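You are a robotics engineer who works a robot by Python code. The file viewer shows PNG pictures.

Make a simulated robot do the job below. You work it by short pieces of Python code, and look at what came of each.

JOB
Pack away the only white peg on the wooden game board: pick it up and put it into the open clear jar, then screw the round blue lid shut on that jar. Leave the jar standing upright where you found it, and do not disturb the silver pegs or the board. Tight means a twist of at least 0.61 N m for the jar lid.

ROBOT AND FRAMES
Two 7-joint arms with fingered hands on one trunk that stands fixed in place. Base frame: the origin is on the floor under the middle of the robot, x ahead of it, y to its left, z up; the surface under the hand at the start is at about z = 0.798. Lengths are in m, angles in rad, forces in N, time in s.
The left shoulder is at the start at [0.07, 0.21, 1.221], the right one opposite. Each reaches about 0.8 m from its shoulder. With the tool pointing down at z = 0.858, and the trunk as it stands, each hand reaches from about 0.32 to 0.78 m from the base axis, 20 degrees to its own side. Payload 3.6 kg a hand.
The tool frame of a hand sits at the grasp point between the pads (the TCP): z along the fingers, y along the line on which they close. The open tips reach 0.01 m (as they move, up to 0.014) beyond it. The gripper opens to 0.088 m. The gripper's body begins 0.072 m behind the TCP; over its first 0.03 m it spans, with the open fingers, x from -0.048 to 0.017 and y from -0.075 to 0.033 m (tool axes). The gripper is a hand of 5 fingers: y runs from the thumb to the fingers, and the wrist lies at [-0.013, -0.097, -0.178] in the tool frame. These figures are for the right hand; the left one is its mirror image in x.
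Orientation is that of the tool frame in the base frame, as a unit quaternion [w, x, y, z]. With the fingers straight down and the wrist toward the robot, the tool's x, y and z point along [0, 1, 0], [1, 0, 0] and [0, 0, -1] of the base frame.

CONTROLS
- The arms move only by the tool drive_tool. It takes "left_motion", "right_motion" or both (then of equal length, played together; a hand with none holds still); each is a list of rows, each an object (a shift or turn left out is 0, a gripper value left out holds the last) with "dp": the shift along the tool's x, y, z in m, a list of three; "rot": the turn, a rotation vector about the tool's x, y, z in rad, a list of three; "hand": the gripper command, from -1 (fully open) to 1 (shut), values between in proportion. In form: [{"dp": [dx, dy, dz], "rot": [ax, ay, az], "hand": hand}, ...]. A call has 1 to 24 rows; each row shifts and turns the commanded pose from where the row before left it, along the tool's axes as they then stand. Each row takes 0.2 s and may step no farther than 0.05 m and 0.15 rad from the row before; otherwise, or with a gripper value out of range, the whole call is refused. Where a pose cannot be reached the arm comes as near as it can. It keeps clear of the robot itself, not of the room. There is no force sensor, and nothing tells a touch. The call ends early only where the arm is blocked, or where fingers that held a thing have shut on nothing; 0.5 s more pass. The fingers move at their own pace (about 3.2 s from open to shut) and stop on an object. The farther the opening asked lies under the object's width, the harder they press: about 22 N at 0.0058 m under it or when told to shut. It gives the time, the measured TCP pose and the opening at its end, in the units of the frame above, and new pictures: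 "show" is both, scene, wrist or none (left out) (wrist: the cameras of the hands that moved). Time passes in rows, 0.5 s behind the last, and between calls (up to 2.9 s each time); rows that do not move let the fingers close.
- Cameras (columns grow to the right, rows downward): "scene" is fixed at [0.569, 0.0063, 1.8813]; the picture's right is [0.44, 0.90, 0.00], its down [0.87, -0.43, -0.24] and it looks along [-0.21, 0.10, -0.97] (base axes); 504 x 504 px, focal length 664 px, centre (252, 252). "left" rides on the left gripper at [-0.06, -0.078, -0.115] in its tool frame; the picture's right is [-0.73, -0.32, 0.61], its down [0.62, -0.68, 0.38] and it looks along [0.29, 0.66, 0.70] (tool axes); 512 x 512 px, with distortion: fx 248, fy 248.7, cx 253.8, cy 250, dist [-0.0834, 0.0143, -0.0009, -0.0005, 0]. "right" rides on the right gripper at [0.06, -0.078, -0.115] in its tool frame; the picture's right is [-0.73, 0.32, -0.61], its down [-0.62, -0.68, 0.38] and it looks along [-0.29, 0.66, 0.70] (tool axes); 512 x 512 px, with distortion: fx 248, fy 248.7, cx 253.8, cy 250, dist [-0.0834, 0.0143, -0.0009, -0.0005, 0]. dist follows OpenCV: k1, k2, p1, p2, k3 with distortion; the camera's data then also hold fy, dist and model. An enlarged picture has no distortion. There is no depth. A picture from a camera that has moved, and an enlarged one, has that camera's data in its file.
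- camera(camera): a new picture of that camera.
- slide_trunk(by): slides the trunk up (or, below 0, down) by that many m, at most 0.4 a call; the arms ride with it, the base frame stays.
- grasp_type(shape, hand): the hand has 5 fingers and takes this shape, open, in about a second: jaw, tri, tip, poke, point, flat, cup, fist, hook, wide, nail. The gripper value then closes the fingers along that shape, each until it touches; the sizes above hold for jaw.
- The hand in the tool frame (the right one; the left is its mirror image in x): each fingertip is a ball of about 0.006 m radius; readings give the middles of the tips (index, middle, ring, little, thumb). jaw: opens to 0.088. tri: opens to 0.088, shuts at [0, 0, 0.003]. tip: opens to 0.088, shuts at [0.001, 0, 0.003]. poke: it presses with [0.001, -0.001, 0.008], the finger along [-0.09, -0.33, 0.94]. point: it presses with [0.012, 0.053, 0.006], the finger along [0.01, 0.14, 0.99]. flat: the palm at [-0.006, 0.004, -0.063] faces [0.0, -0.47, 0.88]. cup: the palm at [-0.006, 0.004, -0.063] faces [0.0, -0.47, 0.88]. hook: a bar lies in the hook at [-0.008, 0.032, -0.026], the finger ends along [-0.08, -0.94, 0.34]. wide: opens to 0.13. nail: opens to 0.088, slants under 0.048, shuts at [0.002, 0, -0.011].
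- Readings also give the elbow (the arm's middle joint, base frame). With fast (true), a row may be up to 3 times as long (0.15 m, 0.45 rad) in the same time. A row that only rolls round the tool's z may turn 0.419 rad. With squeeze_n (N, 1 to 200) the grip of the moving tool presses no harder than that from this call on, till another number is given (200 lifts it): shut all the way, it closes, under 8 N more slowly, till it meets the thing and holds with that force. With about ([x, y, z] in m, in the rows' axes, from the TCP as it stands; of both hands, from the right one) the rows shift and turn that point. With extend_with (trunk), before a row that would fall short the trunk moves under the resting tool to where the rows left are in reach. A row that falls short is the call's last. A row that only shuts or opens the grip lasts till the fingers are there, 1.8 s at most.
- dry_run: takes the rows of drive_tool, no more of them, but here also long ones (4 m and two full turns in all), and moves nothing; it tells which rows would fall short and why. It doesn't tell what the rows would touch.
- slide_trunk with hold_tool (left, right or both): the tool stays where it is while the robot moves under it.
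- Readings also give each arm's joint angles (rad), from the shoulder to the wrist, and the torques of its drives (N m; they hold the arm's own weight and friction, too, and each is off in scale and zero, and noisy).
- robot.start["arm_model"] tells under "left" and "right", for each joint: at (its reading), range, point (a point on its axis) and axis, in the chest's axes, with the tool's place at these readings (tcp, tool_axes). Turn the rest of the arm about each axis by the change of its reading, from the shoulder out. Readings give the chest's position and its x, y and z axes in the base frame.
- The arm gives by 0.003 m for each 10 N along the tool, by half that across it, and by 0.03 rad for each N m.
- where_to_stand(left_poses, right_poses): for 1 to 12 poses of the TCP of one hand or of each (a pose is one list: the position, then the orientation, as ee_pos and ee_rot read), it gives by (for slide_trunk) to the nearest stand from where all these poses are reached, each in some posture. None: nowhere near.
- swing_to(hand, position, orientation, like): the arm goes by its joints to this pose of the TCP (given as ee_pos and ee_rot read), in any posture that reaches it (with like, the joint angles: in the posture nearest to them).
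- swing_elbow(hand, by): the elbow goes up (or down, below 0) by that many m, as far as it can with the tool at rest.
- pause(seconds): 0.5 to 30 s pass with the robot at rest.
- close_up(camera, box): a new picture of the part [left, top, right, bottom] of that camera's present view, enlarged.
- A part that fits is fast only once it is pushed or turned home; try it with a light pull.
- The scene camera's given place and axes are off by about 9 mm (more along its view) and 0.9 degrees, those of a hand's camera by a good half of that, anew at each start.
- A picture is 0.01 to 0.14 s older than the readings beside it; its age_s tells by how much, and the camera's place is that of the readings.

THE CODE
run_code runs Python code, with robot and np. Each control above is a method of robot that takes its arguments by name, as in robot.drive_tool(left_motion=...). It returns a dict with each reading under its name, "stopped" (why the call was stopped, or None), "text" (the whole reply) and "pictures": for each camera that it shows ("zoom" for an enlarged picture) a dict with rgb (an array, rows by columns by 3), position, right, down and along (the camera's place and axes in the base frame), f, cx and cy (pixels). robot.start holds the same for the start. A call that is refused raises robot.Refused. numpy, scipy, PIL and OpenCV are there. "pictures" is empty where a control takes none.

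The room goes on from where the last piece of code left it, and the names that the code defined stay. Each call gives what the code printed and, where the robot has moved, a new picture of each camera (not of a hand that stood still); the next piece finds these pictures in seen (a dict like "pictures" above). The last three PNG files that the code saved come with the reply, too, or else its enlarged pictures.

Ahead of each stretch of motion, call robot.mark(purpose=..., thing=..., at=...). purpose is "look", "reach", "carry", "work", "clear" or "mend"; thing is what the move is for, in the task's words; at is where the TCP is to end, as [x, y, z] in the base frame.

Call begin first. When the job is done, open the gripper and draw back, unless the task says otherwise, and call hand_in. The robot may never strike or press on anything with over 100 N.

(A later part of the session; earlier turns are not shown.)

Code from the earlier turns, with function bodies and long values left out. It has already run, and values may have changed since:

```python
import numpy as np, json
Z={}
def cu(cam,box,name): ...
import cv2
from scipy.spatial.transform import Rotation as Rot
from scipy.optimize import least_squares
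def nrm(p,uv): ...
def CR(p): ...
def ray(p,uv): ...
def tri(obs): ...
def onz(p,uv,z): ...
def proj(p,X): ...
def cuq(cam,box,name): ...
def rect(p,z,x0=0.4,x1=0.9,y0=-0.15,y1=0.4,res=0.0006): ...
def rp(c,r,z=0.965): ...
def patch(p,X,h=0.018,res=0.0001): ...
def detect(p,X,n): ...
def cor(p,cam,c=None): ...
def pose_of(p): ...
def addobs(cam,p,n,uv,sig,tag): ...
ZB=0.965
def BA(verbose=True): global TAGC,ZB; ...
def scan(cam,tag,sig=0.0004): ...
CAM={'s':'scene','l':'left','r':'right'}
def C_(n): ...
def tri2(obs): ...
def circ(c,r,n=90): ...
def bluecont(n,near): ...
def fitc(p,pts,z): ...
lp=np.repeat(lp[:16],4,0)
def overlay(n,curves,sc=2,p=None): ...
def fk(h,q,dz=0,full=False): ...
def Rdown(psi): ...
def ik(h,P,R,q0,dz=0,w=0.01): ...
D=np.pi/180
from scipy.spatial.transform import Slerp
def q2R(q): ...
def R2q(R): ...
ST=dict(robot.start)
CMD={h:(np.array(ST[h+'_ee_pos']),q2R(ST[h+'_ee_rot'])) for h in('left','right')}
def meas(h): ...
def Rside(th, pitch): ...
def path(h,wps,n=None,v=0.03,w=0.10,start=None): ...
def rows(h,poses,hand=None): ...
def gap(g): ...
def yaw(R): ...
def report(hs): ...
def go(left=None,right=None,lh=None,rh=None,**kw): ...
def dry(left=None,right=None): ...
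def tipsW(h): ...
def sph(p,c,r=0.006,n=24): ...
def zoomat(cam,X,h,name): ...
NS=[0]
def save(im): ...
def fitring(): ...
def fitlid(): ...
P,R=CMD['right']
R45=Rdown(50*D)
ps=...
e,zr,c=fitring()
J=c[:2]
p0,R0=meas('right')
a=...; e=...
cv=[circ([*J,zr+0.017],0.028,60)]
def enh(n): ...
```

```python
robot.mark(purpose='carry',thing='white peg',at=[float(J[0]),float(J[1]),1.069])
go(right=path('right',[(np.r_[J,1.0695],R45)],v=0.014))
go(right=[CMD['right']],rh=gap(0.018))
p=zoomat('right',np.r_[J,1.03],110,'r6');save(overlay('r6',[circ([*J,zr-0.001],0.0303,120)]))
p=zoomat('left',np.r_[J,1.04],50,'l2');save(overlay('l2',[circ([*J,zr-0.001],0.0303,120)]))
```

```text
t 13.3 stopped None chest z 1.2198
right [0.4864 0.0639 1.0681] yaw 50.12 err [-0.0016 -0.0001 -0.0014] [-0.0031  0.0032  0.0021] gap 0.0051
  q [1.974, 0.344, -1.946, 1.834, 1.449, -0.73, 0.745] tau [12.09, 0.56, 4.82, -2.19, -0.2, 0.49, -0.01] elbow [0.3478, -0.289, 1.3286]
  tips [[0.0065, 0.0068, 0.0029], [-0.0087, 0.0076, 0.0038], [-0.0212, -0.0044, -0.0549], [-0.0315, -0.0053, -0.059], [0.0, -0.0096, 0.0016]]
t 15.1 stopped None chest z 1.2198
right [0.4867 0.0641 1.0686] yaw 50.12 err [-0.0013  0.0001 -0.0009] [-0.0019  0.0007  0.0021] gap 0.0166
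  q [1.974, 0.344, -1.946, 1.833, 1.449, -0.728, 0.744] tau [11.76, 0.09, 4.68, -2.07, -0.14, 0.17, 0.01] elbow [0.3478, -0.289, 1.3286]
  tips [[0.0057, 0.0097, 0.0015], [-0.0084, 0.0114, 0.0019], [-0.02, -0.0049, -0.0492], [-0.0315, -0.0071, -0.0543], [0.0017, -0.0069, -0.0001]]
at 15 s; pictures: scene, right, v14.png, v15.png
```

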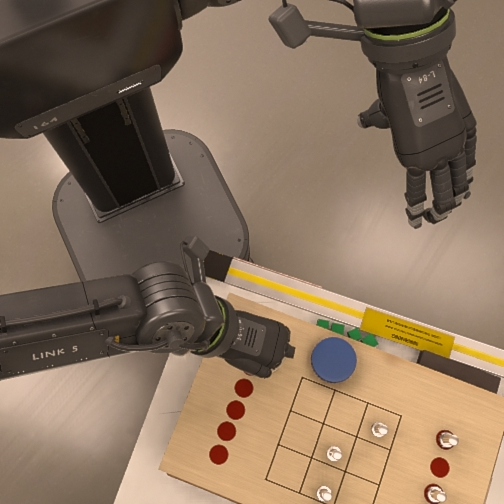

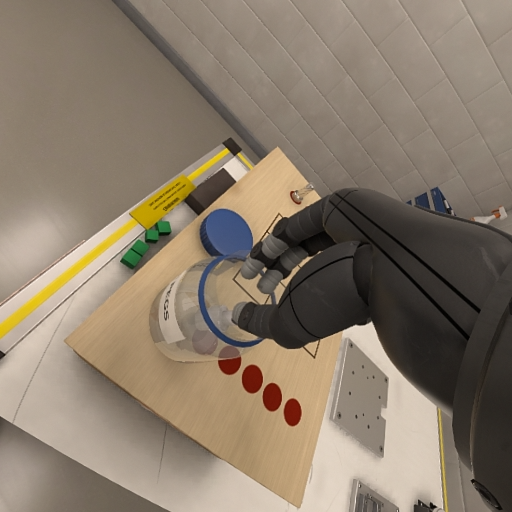

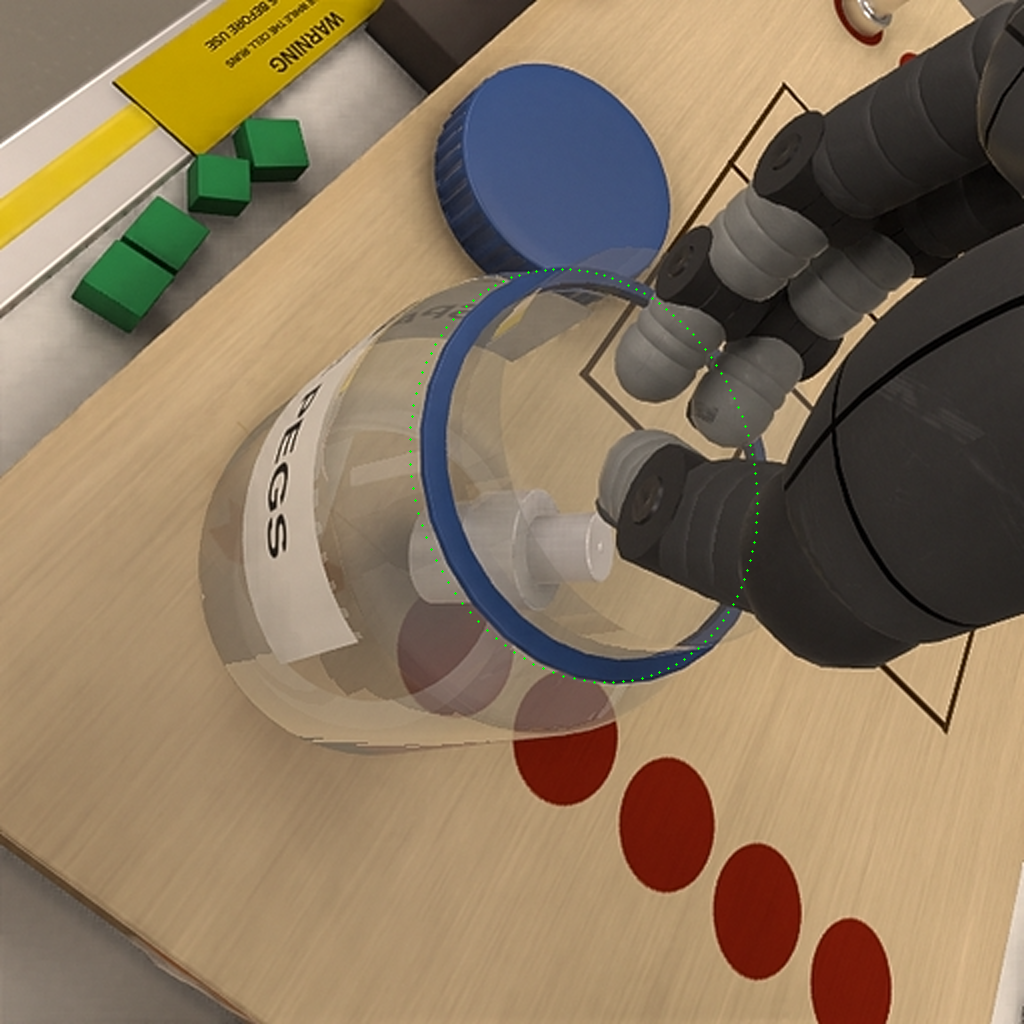

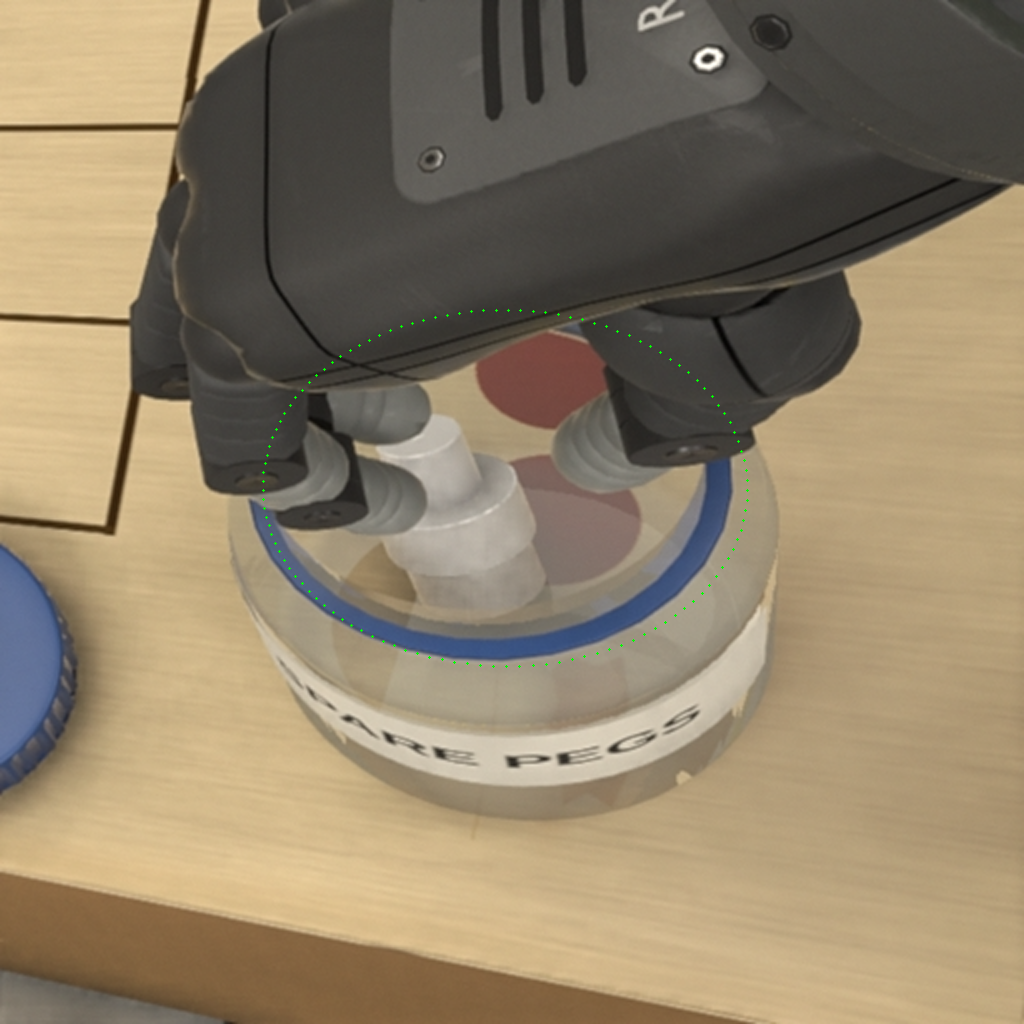

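```python
p=zoomat('right',np.r_[J,1.03],110,'r6');save(overlay('r6',[circ([*J,zr-0.001],0.0303,120)]))
p=zoomat('left',np.r_[J,1.04],50,'l2');save(overlay('l2',[circ([*J,zr-0.001],0.0303,120)]))
r=robot.camera(camera='right');print(r['text'])
```

```text
taken
at 15 s; pictures: v16.png, v17.png
```

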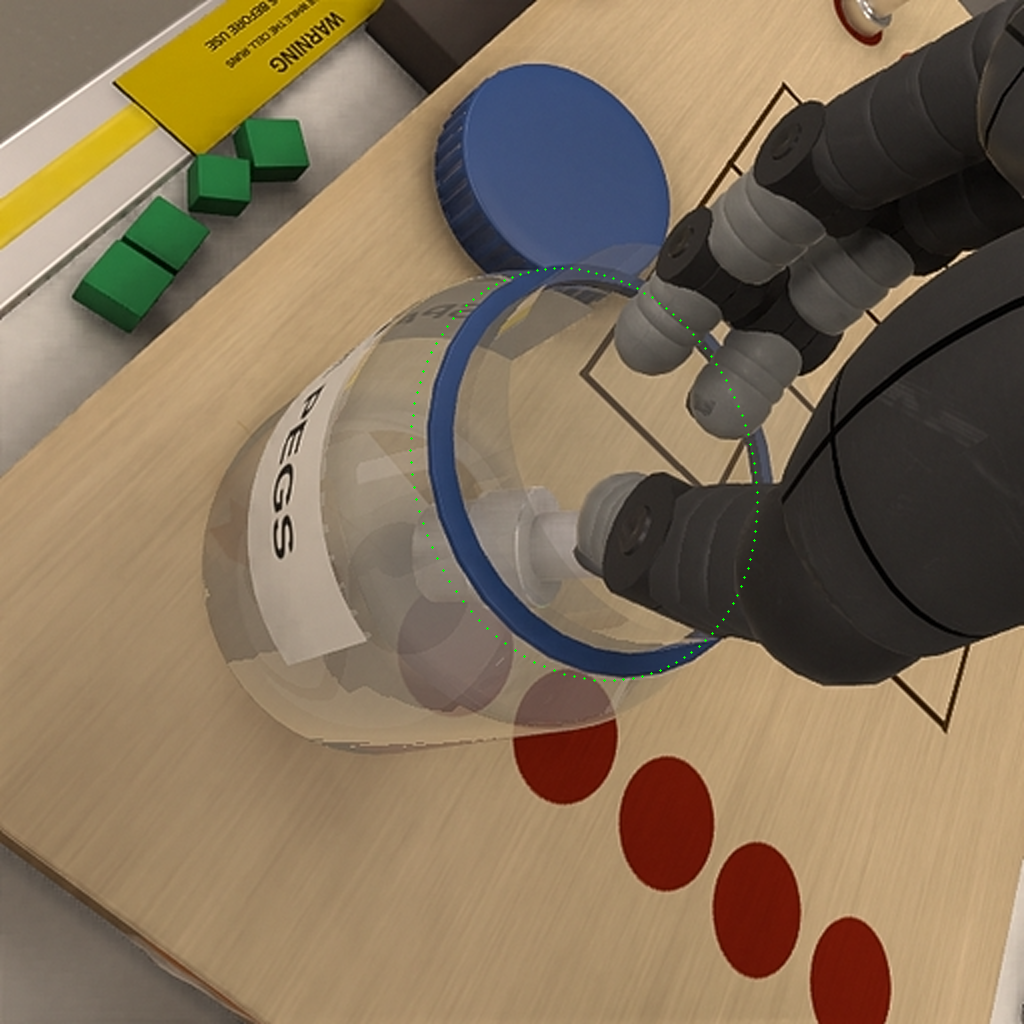

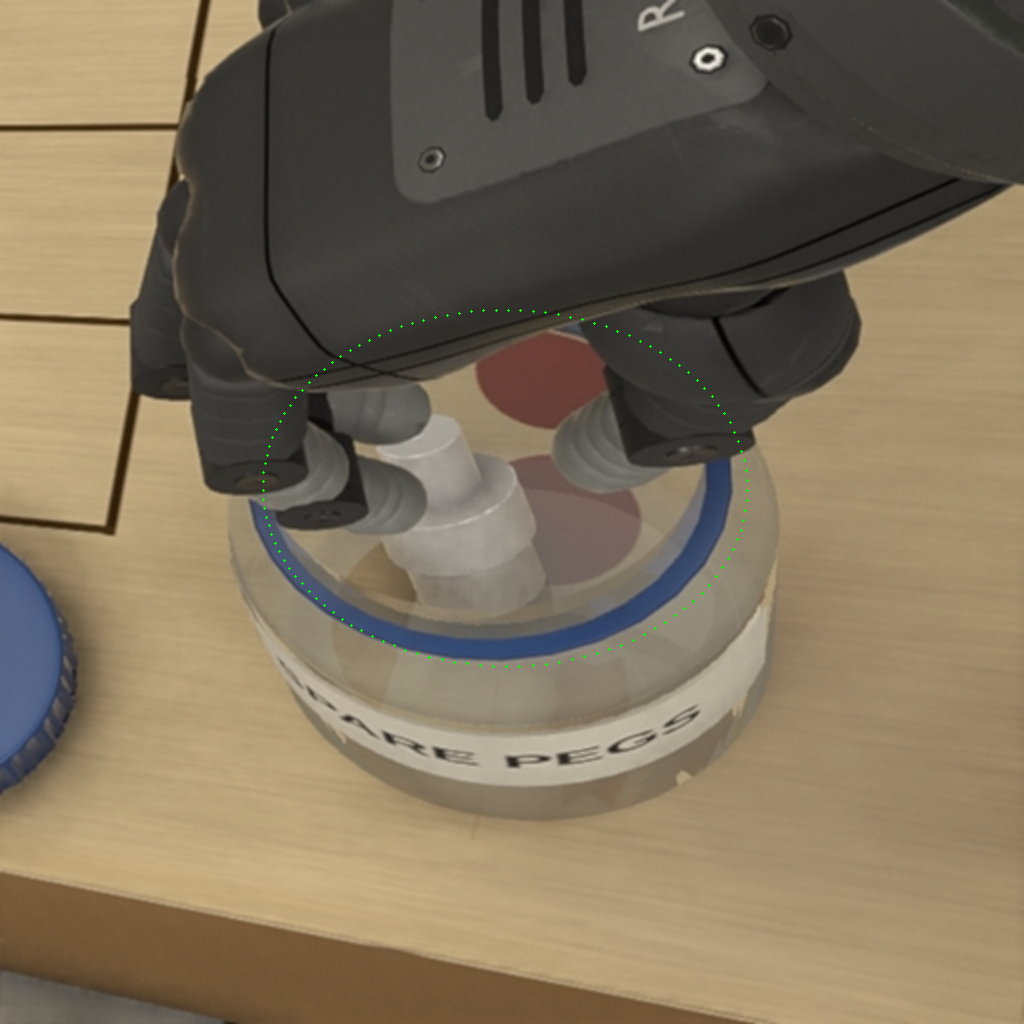

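```python
print(tri2([('r6',np.array((603,543))/2),('l2',np.array((421,437))/2)]))
print(tri2([('r6',np.array((440,550))/2),('l2',np.array((482,583))/2)]))
print(ZB, Z['r6']['age_s'],Z['l2']['age_s'])
p=zoomat('right',np.r_[J,1.02],60,'r7');save(overlay('r7',[]))
p=zoomat('scene',np.r_[J,1.02],50,'s7');save(overlay('s7',[]))
```

```text
(array([0.515 , 0.0562, 1.0104]), [np.float64(0.0004), np.float64(0.0004)])
(array([0.497 , 0.0625, 0.981 ]), [np.float64(0.0002), np.float64(0.0002)])
0.970996734045974 0.026 0.03
at 15 s; pictures: v18.png, v19.png
```

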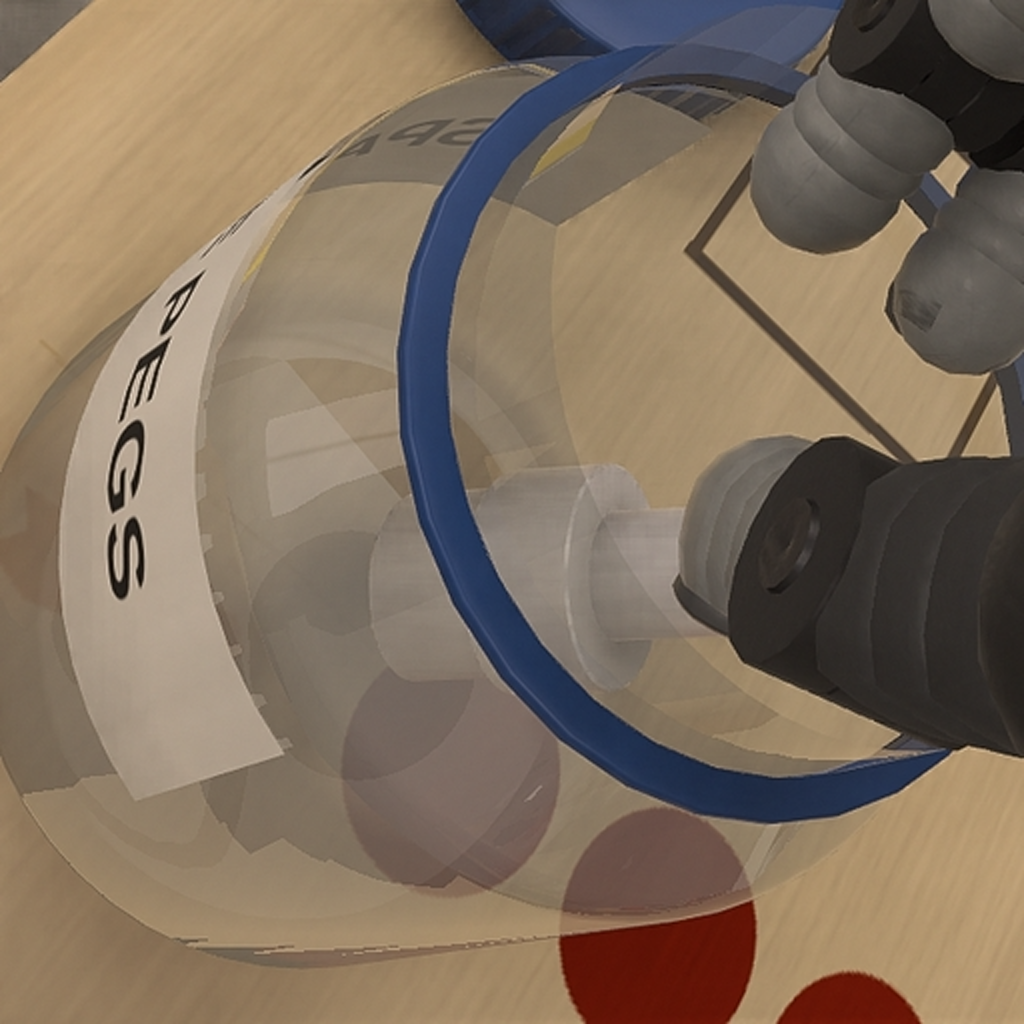

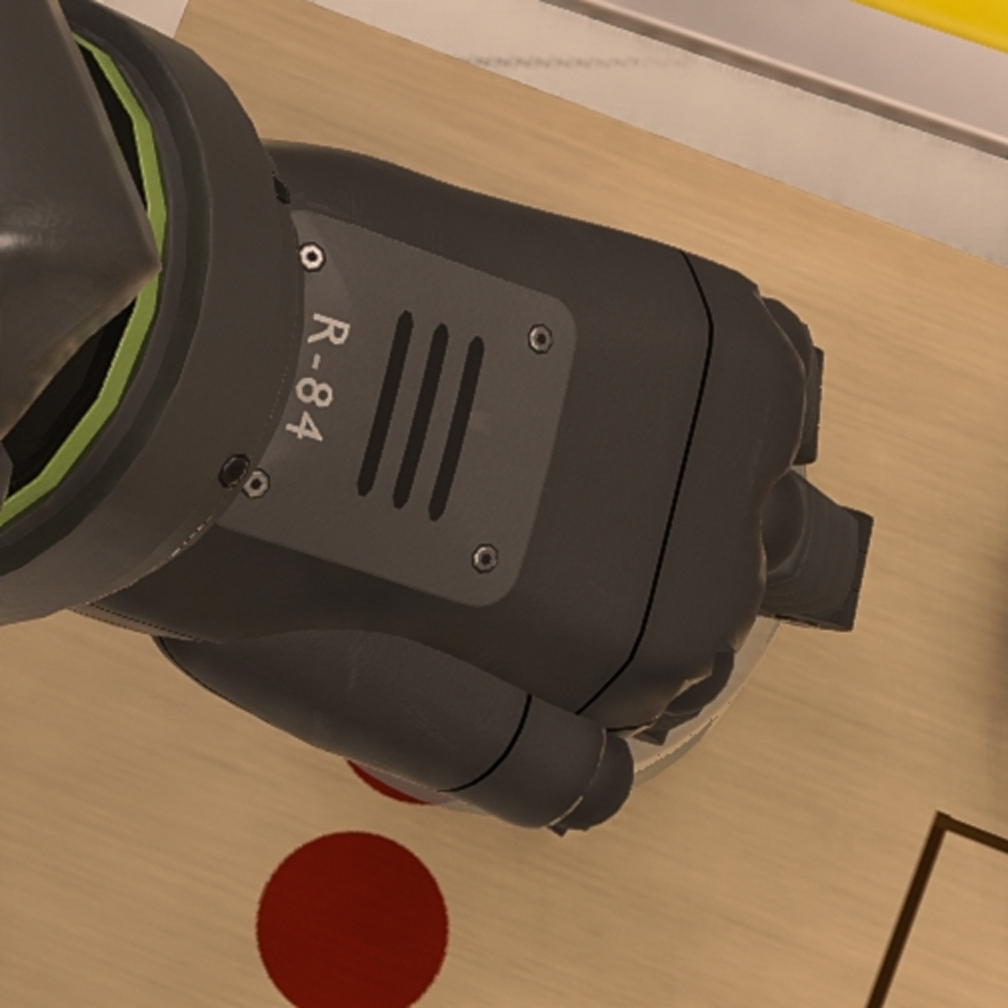

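```python
RS=Rside(100*D,7*D)
P,R=CMD['right']
sl=Slerp([0,1],Rot.from_matrix([R,RS]))
pre=np.r_[J,ZB+0.052]-0.06*RS[:,2]
ps=path('right',[(P+[0,0,0.028],R),(np.r_[J+[0.005,-0.03],1.11],sl(0.2).as_matrix()),(np.r_[J+[0.012,-0.068],1.08],sl(0.6).as_matrix()),(pre,RS)],v=0.014,w=0.115)
print(len(ps));dry(right=ps)
for p,r in ps: print(p,end='')
hand=[None]*4+[-1.0]*(len(ps)-4)
robot.mark(purpose='reach',thing='clear jar',at=[float(a) for a in np.r_[J,ZB+0.052]+0.008*RS[:,2]])
go(right=ps,rh=hand,squeeze_n=200)
r=robot.grasp_type(shape='wide',hand='right');ST.update(r);report(['right'])
scan('right','t4',0.0008);BA()
e,zr,c=fitring();J0=c[:2];print(e,zr,c,fitlid())
cv=[circ([*J0,zr],0.0303,120)]
p=zoomat('scene',np.r_[J,1.02],60,'s7');a=overlay('s7',cv)
p=zoomat('left',np.r_[J,1.04],50,'l2');save(np.hstack([a,overlay('l2',cv)[:1008]]))
```

```text
18
every row is in reach
right fingertips at the last pose, as now bent (base frame): [[0.511, 0.012, 1.037], [0.51, 0.009, 1.021], [0.5, -0.045, 1.015], [0.501, -0.051, 1.005], [0.484, 0.005, 1.029]]
[0.488  0.064  1.0739][0.488 0.064 1.086][0.488  0.064  1.0973][0.489  0.0576 1.1038][0.4913 0.0439 1.1086][0.4932 0.0325 1.1099][0.4949 0.0235 1.1079][0.4966 0.0143 1.1034][0.4981 0.0061 1.0972][ 0.4993 -0.0002  1.0901][ 0.4999 -0.0036  1.0828][ 0.5    -0.0039  1.0759][ 0.4999 -0.0037  1.0682][ 0.4998 -0.003   1.0598][ 0.4995 -0.0015  1.0506][0.4991 0.0012 1.0407][0.4985 0.0042 1.033 ][0.4983 0.0054 1.0303]t 20.3 stopped None chest z 1.2192
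right [0.4989 0.0069 1.0303] yaw 9.89 err [ 0.0006  0.0015 -0.    ] [-0.0062 -0.002  -0.0019] gap 0.0813
  q [0.833, 0.805, -1.213, 1.862, 2.211, -0.124, 0.312] tau [10.73, 2.2, 4.95, 3.69, 0.04, 0.45, -0.02] elbow [0.2487, -0.4141, 1.067]
  tips [[0.0072, 0.0498, 0.002], [-0.0075, 0.0497, 0.0029], [-0.0208, -0.0059, -0.0463], [-0.0307, -0.0072, -0.0525], [0.0, -0.0494, 0.0007]]
t 21.2 stopped None chest z 1.2192
right [0.4989 0.0069 1.0305] yaw 9.89 err [0.0006 0.0015 0.0002] [-0.0062 -0.002  -0.0019] gap 0.1286
  q [0.833, 0.805, -1.213, 1.862, 2.211, -0.124, 0.312] tau [10.2, 2.22, 5.26, 3.32, -0.01, 0.48, -0.06] elbow [0.2487, -0.4141, 1.067]
  tips [[0.0053, 0.0681, -0.0108], [-0.0093, 0.0681, -0.0098], [-0.0253, 0.0643, -0.0101], [-0.0389, 0.0594, -0.0234], [-0.0001, -0.0696, -0.0121]]
right t4 ['g00', 'g01', 'g10', 'g11']
ZB 0.9698340003561153 sd z,xy 0.0007814436588983667 [0.0012 0.0007] rms 0.17960833152943773 n 112
{'scene': array([ 0.0019, -0.0031, -0.0065,  0.0124,  0.0046, -0.0033]), 'left': array([-0.0004, -0.0017,  0.0043, -0.0011, -0.0006,  0.0016]), 'right': array([-0.001 ,  0.0019,  0.0028, -0.0045, -0.0043, -0.0016])}
g00 [0.5468 0.1012 0.9698]
7.872202935153507e-05 1.0523340003561146 [0.4879 0.0644 0.0303] (np.float64(0.00020301571857657763), np.float64(0.9838340003561149), array([0.5448, 0.1491, 0.0303]))
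at 21 s; pictures: scene, right, scan_right.png
```

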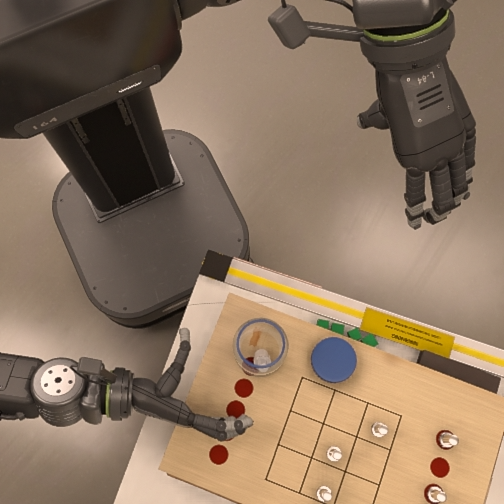

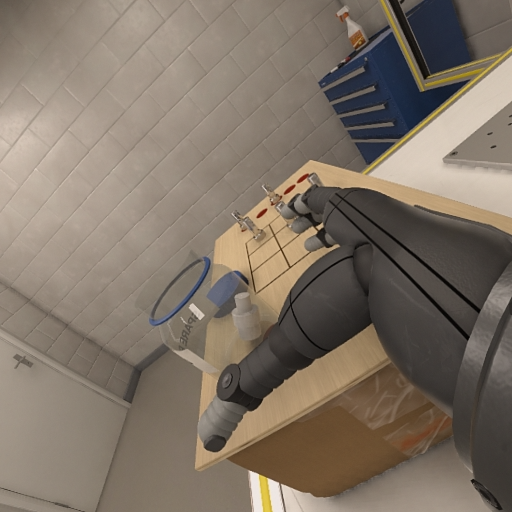

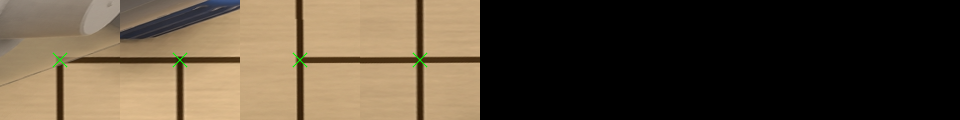

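```python
def ringnow():
    out=[]
    for cam,n,h in(('scene','s8',42),('left','l8',50)):
        p=zoomat(cam,np.r_[J,zr],h,n);cs=bluecont(n,proj(p,np.r_[J,zr])[0]);out.append([fitc(p,c,zr) for c in cs])
    return out
o=ringnow();print(o)
J=o[0][0][:2]
cv=[circ([*J,zr],0.0303,60),circ([*J,zr+0.0145],0.0275,60),circ([*J,ZB+0.062],0.036,60),circ([*J,ZB+0.004],0.036,60)]
p=zoomat('right',np.r_[J,1.025],90,'r8');save(overlay('r8',cv))
p=zoomat('scene',np.r_[J+[0,-0.04],1.02],90,'s7');save(overlay('s7',cv+[sph(p,t) for t in tipsW('right')]))
```

```text
[[array([0.489 , 0.0649, 0.0303]), array([0.4888, 0.065 , 0.0277])], [array([0.489 , 0.0648, 0.0303]), array([0.4893, 0.0647, 0.0275])]]
at 21 s; pictures: v21.png, v22.png
```

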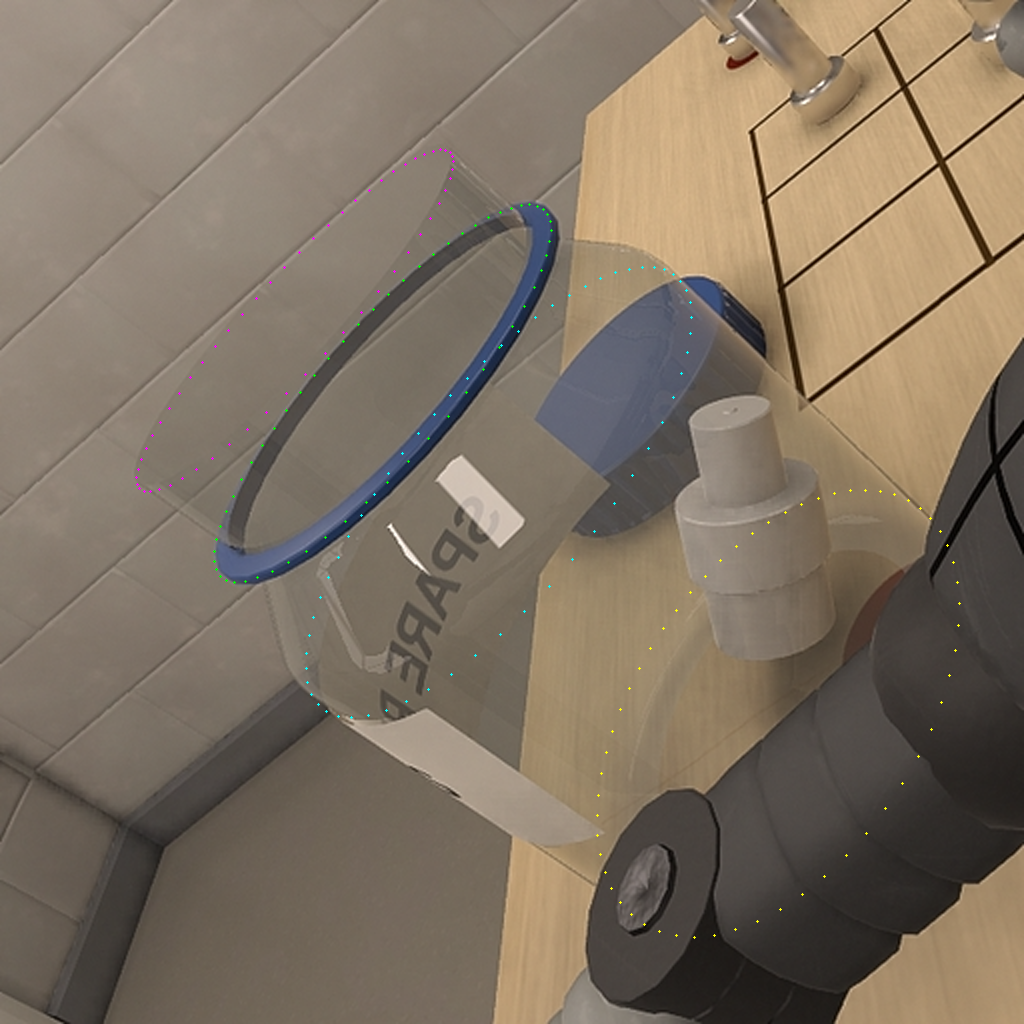

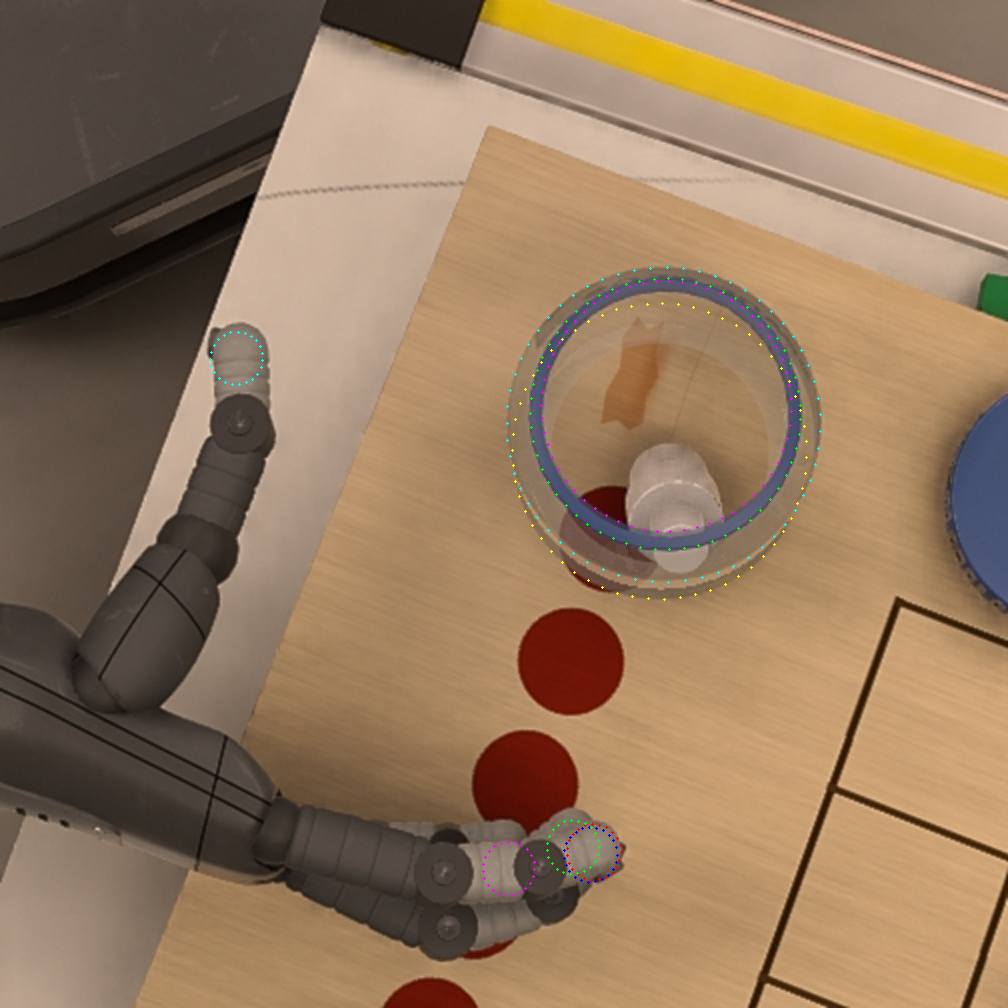

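```python
PH=np.r_[J,ZB+0.053]+0.008*RS[:,2]
ps=path('right',[(PH,RS)],v=0.018)
go(right=ps+[ps[-1]],rh=[gap(0.094)]*len(ps)+[1.0])
o=ringnow();print(o)
cv=[circ([*J,zr],0.0303,60),circ([*J,zr+0.0145],0.0275,60),circ([*J,ZB+0.004],0.036,60)]
p=zoomat('scene',np.r_[J+[0,-0.02],1.02],70,'s7');save(overlay('s7',cv))
p=zoomat('right',np.r_[J,1.035],110,'r8');save(overlay('r8',cv))
```

```text
Traceback (most recent call last):
  File "code24", line 3, in <module>
    go(right=ps+[ps[-1]],rh=[gap(0.094)]*len(ps)+[1.0])
    ~~^^^^^^^^^^^^^^^^^^^^^^^^^^^^^^^^^^^^^^^^^^^^^^^^^
  File "code12", line 40, in go
    r=robot.drive_tool(**a,**kw);ST.update(r);LOG.append({k:v for k,v in r.items() if k!='pictures'})
Refused: -1.1363636363636367 is not a number from -1 to 1
at 21 s; pictures: none, as the robot has not moved
```

```python
go(right=ps+[ps[-1]],rh=[1-0.096/0.065]*len(ps)+[1.0])
o=ringnow();print(o)
cv=[circ([*J,zr],0.0303,60),circ([*J,zr+0.0145],0.0275,60),circ([*J,ZB+0.004],0.036,60)]
p=zoomat('scene',np.r_[J+[0,-0.02],1.02],70,'s7');save(overlay('s7',cv))
p=zoomat('right',np.r_[J,1.035],110,'r8');save(overlay('r8',cv))
```

```text
t 24.6 stopped None chest z 1.2193
right [0.4888 0.072  1.0211] yaw 10.01 err [ 0.0012 -0.0007 -0.0008] [-0.0061 -0.0039  0.0002] gap 0.0595
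  q [1.025, 0.667, -1.503, 1.836, 2.208, 0.108, 0.377] tau [10.95, 0.5, 4.68, 2.99, -0.06, 0.31, -0.02] elbow [0.2922, -0.3784, 1.0872]
  tips [[0.005, 0.0365, 0.0036], [-0.0093, 0.0357, 0.0022], [-0.0231, 0.0373, -0.0003], [-0.0363, 0.0353, -0.0096], [0.0034, -0.0388, 0.0017]]
[[array([0.4909, 0.0652, 0.0305]), array([0.4909, 0.0653, 0.0278])], [array([0.4915, 0.0647, 0.0303]), array([0.4917, 0.0648, 0.0269])]]
at 25 s; pictures: scene, right, v23.png, v24.png
```

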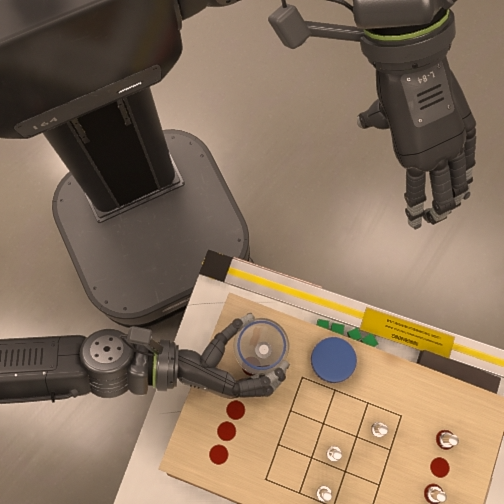

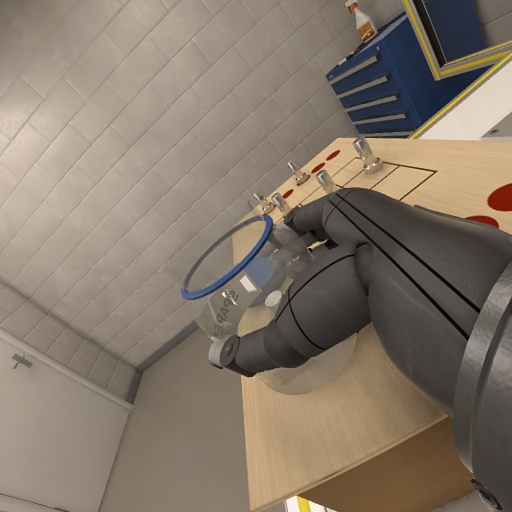

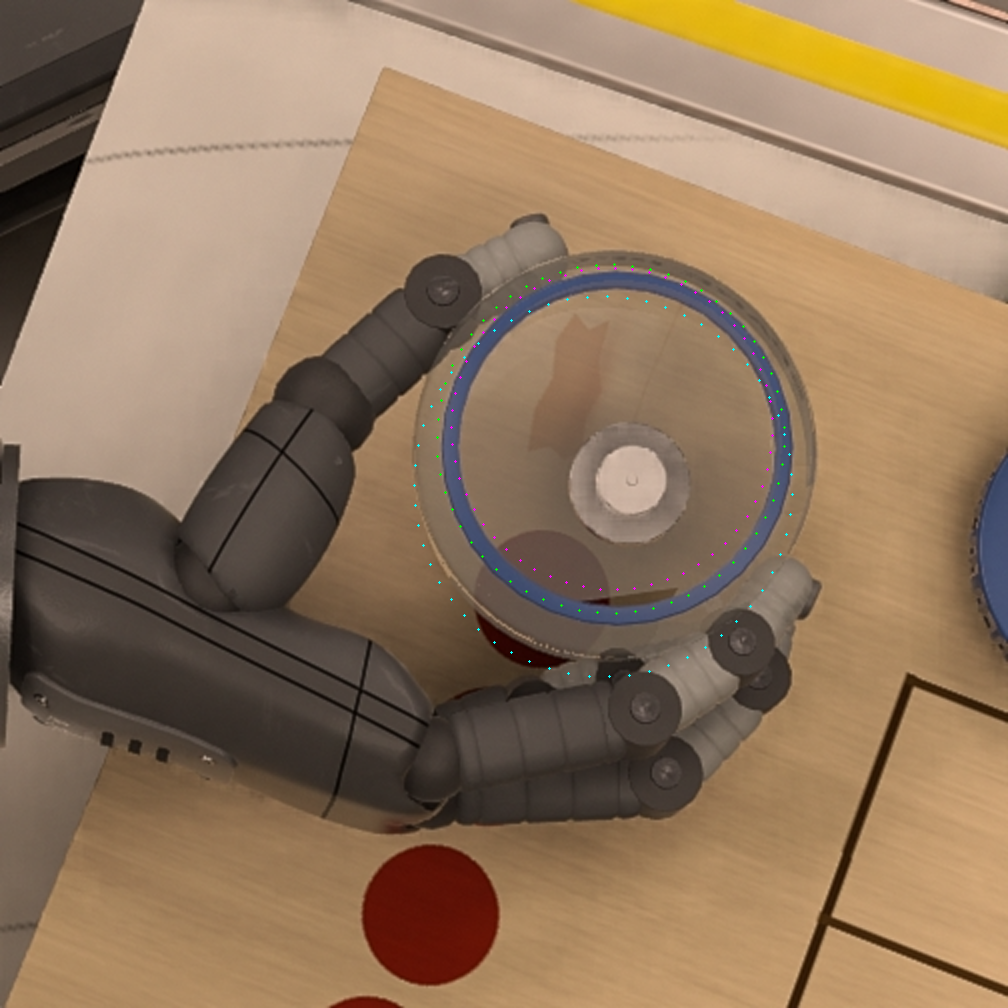

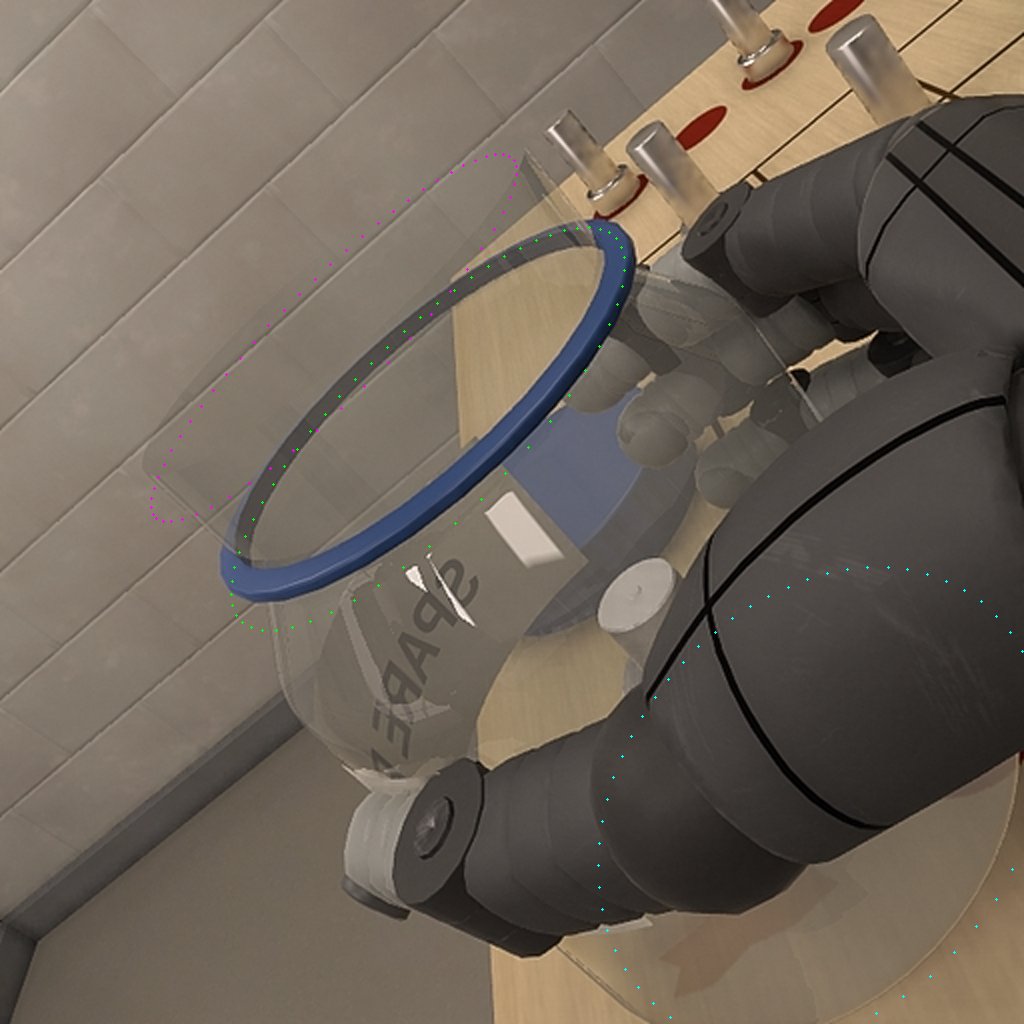

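```python
def outer(n,thr=12):
    f=Z[n]['rgb'].astype(int);m=((f[...,2]-f[...,0])>thr).astype('u1')
    cs,h=cv2.findContours(m,cv2.RETR_EXTERNAL,cv2.CHAIN_APPROX_NONE);return [c[:,0,:]+0.5 for c in cs if len(c)>60]
def rays(p,pts):
    d=np.c_[(pts[:,0]-p['cx'])/p['f'],(pts[:,1]-p['cy'])/p['f'],np.ones(len(pts))]@CR(p).T
    return np.array(p['position']),d/np.linalg.norm(d,axis=1)[:,None]
def tcirc(x,r,dz=0,n=120):
    return x[:3]+Rot.from_rotvec([x[3],x[4],0]).apply(circ([0,0,dz],r,n))
def raydist(o,d,C):
    v=C-o;t=d@v.T;return np.sqrt(np.clip((v**2).sum(1)[None]-t**2,1e-12,None).min(1))
def jarpose(views,x0,free=True):
    data=[]
    for n in views:
        p=C_(n);pts=np.vstack(outer(n))[::5];o,d=rays(p,pts);k=raydist(o,d,tcirc(x0,0.029))<0.006;data.append((o,d[k]))
    def f(x):
        C=tcirc(x,x[5],0,1440);return np.concatenate([raydist(o,d,C)-x[6] for o,d in data]+[[(x[5]-0.0289)*3,(x[6]-0.0014)*3]])
    x=np.r_[x0[:5],0.0289,0.0014]
    g=lambda y:f(np.r_[y,0.0303,0])[:-2]
    x[:5]=least_squares(g,x[:5],loss='soft_l1',f_scale=0.001,x_scale=[1,1,1,30,30],diff_step=None).x
    r=least_squares(f,x,loss='cauchy',f_scale=0.0002,x_scale=[1,1,1,30,30,1,1])
    print('jar',r.x[:3],'tilt deg',r.x[3:5]/D,r.x[5:],'med',np.median(abs(r.fun)));return r.x
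JX=jarpose(['s8','l8','r8'],np.r_[0.491,0.065,zr+0.001,0,0.05])
cv=[tcirc(JX,0.0303),tcirc(JX,0.0275,0.0145),tcirc(JX,0.036,-0.02),tcirc(JX,0.036,-0.078)]
save(np.hstack([overlay('r8',cv)[:1008],overlay('s7',cv)]))
print('base',tcirc(JX,0.0,-0.0825)[0],tcirc(JX,0.033,-0.0825)[:,2].min(),ZB)
```

```text
jar [0.4911 0.065  1.0537] tilt deg [0.9495 2.9021] [0.0289 0.0014] med 7.965029471773927e-05
base [0.4869 0.0664 0.9713] 0.9695756792520978 0.9698340003561153
at 25 s; pictures: none, as the robot has not moved
```

```python
b=tcirc(JX,0.0,-0.0825)[0];Rc=Rot.from_rotvec([JX[3],JX[4],0]).inv().as_matrix()
P,R=CMD['right'];Pn=np.r_[b[:2],ZB]+Rc@(P-b);Rn=Rc@R
robot.mark(purpose='work',thing='clear jar',at=[float(a) for a in Pn])
go(right=path('right',[(Pn,Rn)],n=3))
def lookjar(x0,views=('s8','l8','r8')):
    for n in views: zoomat(CAM[n[0]],x0[:3],dict(s=42,l=50,r=90)[n[0]],n)
    return jarpose(views,x0)
JX=lookjar(np.r_[b[:2],zr,0,0])
Lc=fitlid();L=Lc[2][:2];print(Lc)
q,e=ik('left',np.r_[L,1.10],Rdown(-30*D),np.array([1.86,0.74,-1.82,2.09,1.2,-1,0.99]));print(q,e)
q0=np.array(ST['left_joint angles'])
for t in np.linspace(0,1,11):
    p,r,pts=fk('left',q0+(q-q0)*t,0,True);print(round(t,1),p,r[:,2],pts[3],pts[5])
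dry(left=[(np.r_[L,1.10],Rdown(-30*D)),(np.r_[L,0.98],Rdown(-30*D)),(np.r_[L,1.10],Rdown(-30*D)),(np.r_[J,1.10],Rdown(50*D)),(np.r_[J,1.065],Rdown(50*D)),(np.r_[J,1.065],Rdown(-40*D)),(np.r_[J,1.065],Rdown(-130*D))])
```

```text
t 25.6 stopped None chest z 1.2193
right [0.4855 0.0737 1.0201] yaw 9.98 err [ 0.0005  0.0001 -0.0001] [-0.0037  0.0012 -0.0011] gap 0.0594
  q [1.035, 0.667, -1.522, 1.848, 2.19, 0.134, 0.351] tau [10.91, 1.15, 4.72, 2.75, -0.16, 0.33, -0.06] elbow [0.2902, -0.3775, 1.0905]
  tips [[0.0051, 0.0353, 0.0029], [-0.0093, 0.0357, 0.0022], [-0.0231, 0.0373, -0.0003], [-0.035, 0.0354, -0.0099], [0.0011, -0.0387, 0.0024]]
jar [0.4857 0.0672 1.0522] tilt deg [ 1.6418 -0.8592] [0.029  0.0014] med 9.445883920718439e-05
(np.float64(0.00020301571857657763), np.float64(0.9838340003561149), array([0.5448, 0.1491, 0.0303]))
[ 1.8348  0.899  -1.7235  1.8769  1.4321 -0.9988  0.5335] 4.717581001387467e-05
0.0 [0.4298 0.2118 1.3521] [-0.0012 -0.0006 -1.    ] [0.1147 0.4042 1.4551] [0.3331 0.2244 1.53  ]
0.1 [0.4307 0.2995 1.3538] [ 0.0749 -0.0886 -0.9933] [0.0765 0.441  1.4236] [0.3199 0.3126 1.5234]
0.2 [0.4272 0.3686 1.3322] [ 0.1271 -0.1851 -0.9745] [0.0521 0.4717 1.381 ] [0.3082 0.3883 1.4955]
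0.3 [0.4296 0.4106 1.2925] [ 0.1516 -0.2836 -0.9469] [0.0445 0.4951 1.333 ] [0.3071 0.443  1.4511]
0.4 [0.443  0.4218 1.2447] [ 0.1455 -0.3728 -0.9165] [0.0544 0.5101 1.2858] [0.3212 0.4709 1.3995]
0.5 [0.466  0.4028 1.1992] [ 0.1102 -0.4376 -0.8924] [0.0803 0.5164 1.2459] [0.3495 0.4702 1.351 ]
0.6 [0.4928 0.3595 1.1629] [ 0.0542 -0.4625 -0.885 ] [0.1182 0.5139 1.2186] [0.3856 0.4426 1.3138]
0.7 [0.5164 0.3011 1.1377] [-0.0058 -0.4344 -0.9007] [0.1629 0.5032 1.2073] [0.4212 0.3939 1.291 ]
0.8 [0.5322 0.239  1.1212] [-0.0476 -0.3458 -0.9371] [0.2082 0.4851 1.2133] [0.4484 0.3321 1.2809]
0.9 [0.5402 0.185  1.1093] [-0.0496 -0.1977 -0.979 ] [0.2482 0.4608 1.2357] [0.4634 0.2671 1.2783]
1.0 [0.5448 0.1491 1.1   ] [ 0. -0. -1.] [0.2778 0.4317 1.2717] [0.4671 0.2086 1.2778]
left hand would fall short: row 4, 5, 6, 7 (row 4: joint 2, 6 at its end (1 is at the shoulder); short by 0.042 m and 0.593 rad; another posture of the arm reaches the last pose; with extend_with the robot looks for a place from which the rows are in reach)
left fingertips at the last pose, as now bent (base frame): [[0.453, 0.03, 1.064], [0.463, 0.02, 1.063], [0.473, 0.011, 1.066], [0.485, 0.005, 1.082], [0.52, 0.103, 1.065]]
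at 26 s; pictures: scene, right, 244_zoom.png, 246_zoom.png, 248_zoom.png
```

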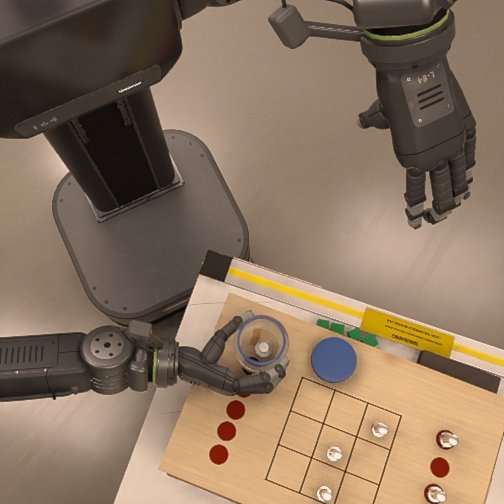

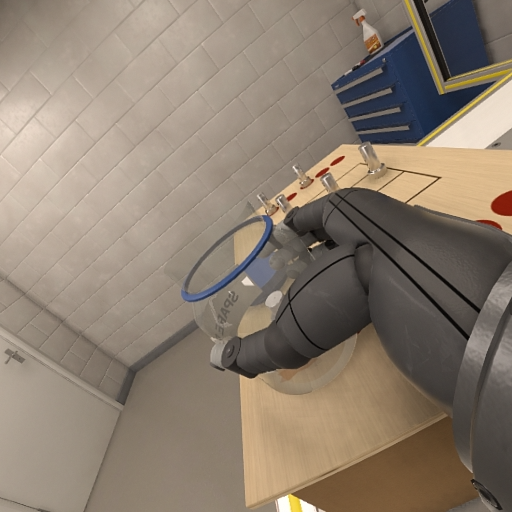

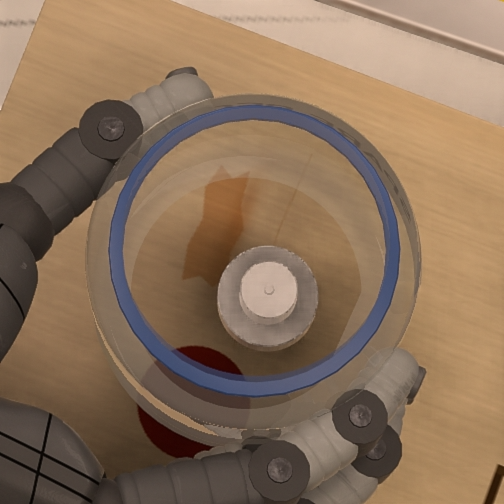

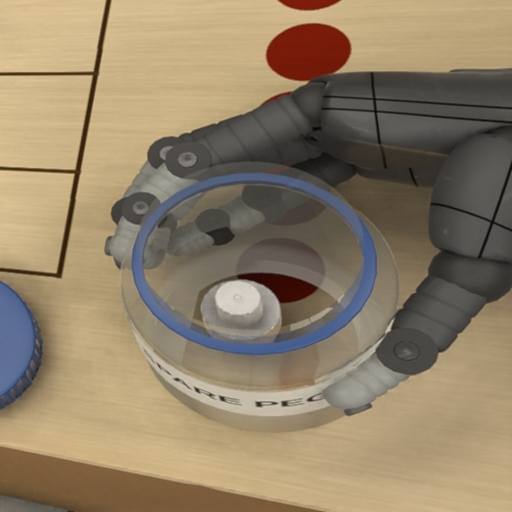

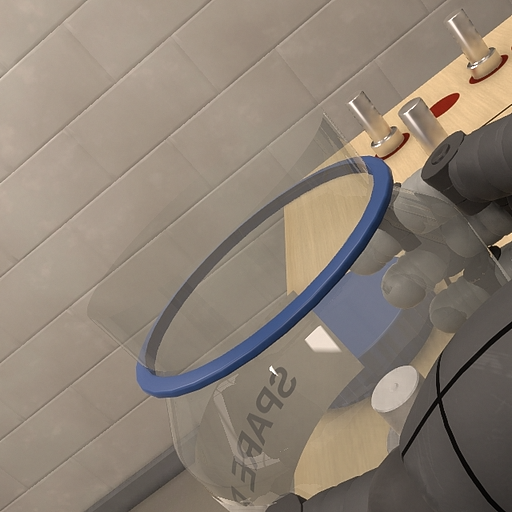

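```python
robot.mark(purpose='reach',thing='blue lid',at=[float(L[0]),float(L[1]),0.980])
PL=np.r_[L,1.07];RL=Rdown(-30*D)
q,e=ik('left',PL,RL,q)
try:
    r=robot.swing_to(hand='left',position=[float(a) for a in PL],orientation=R2q(RL),like=[float(a) for a in q]);ST.update(r);CMD['left']=(PL,RL);report(['left','right'])
    scan('left','t5',0.0007);BA()
    e,zr,c=fitring();Lc=fitlid();print(zr,c,Lc)
    T=tipsW('left')
    p=zoomat('left',np.r_[L,1.02],120,'l9');save(overlay('l9',[circ([*Lc[2][:2],Lc[1]],0.0303),circ([*Lc[2][:2],ZB],0.0303)]+[sph(p,T[i]) for i in(0,1,4)]))
except robot.Refused as ex: print(ex)
```

```text
t 29.4 stopped None chest z 1.2205
left [0.5455 0.1494 1.0701] yaw -29.74 err [0.0007 0.0003 0.0001] [0.0007 0.0027 0.0045] gap 0.0877
  q [1.686, 0.911, -1.628, 1.899, 1.325, -1.011, 0.557] tau [12.6, -0.76, 6.68, -0.53, -0.22, 0.38, 0.04] elbow [0.2788, 0.4351, 1.2428]
  tips [[-0.0042, 0.049, 0.002], [0.0085, 0.05, 0.0036], [0.0233, 0.0498, -0.0008], [0.0356, 0.0484, -0.0162], [-0.0003, -0.0496, 0.0007]]
right [0.4849 0.0727 1.0196] yaw 9.97 err [-0.0001 -0.0009 -0.0006] [-0.0018  0.0033 -0.0012] gap 0.0594
  q [1.014, 0.665, -1.501, 1.848, 2.211, 0.124, 0.319] tau [10.39, 1.73, 3.38, 1.59, -0.21, 0.24, -0.28] elbow [0.2923, -0.3779, 1.0865]
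  tips [[0.0051, 0.0353, 0.0029], [-0.0093, 0.0357, 0.0022], [-0.0231, 0.0373, -0.0003], [-0.0355, 0.0362, -0.0109], [0.0005, -0.0393, 0.0026]]
left t5 ['g01', 'g02', 'g10', 'g11', 'g12', 'g13', 'g20', 'g21', 'g22', 'g30', 'g31', 'g32']
ZB 0.9696564765982635 sd z,xy 0.0007013499375042474 [0.001  0.0006] rms 0.1787917624771515 n 124
{'scene': array([ 0.0017, -0.0036, -0.0071,  0.0116,  0.005 , -0.0037]), 'left': array([-0.    , -0.002 ,  0.0037, -0.0014, -0.0013,  0.0009]), 'right': array([-0.0007,  0.002 ,  0.0029, -0.0041, -0.0042, -0.0019])}
g00 [0.5471 0.1012 0.9697]
1.0526564765982627 [0.488  0.0642 0.0304] (np.float64(0.0006102334075621025), np.float64(0.983656476598263), array([0.5449, 0.149 , 0.0303]))
at 29 s; pictures: scene, left, scan_left.png, v26.png
```

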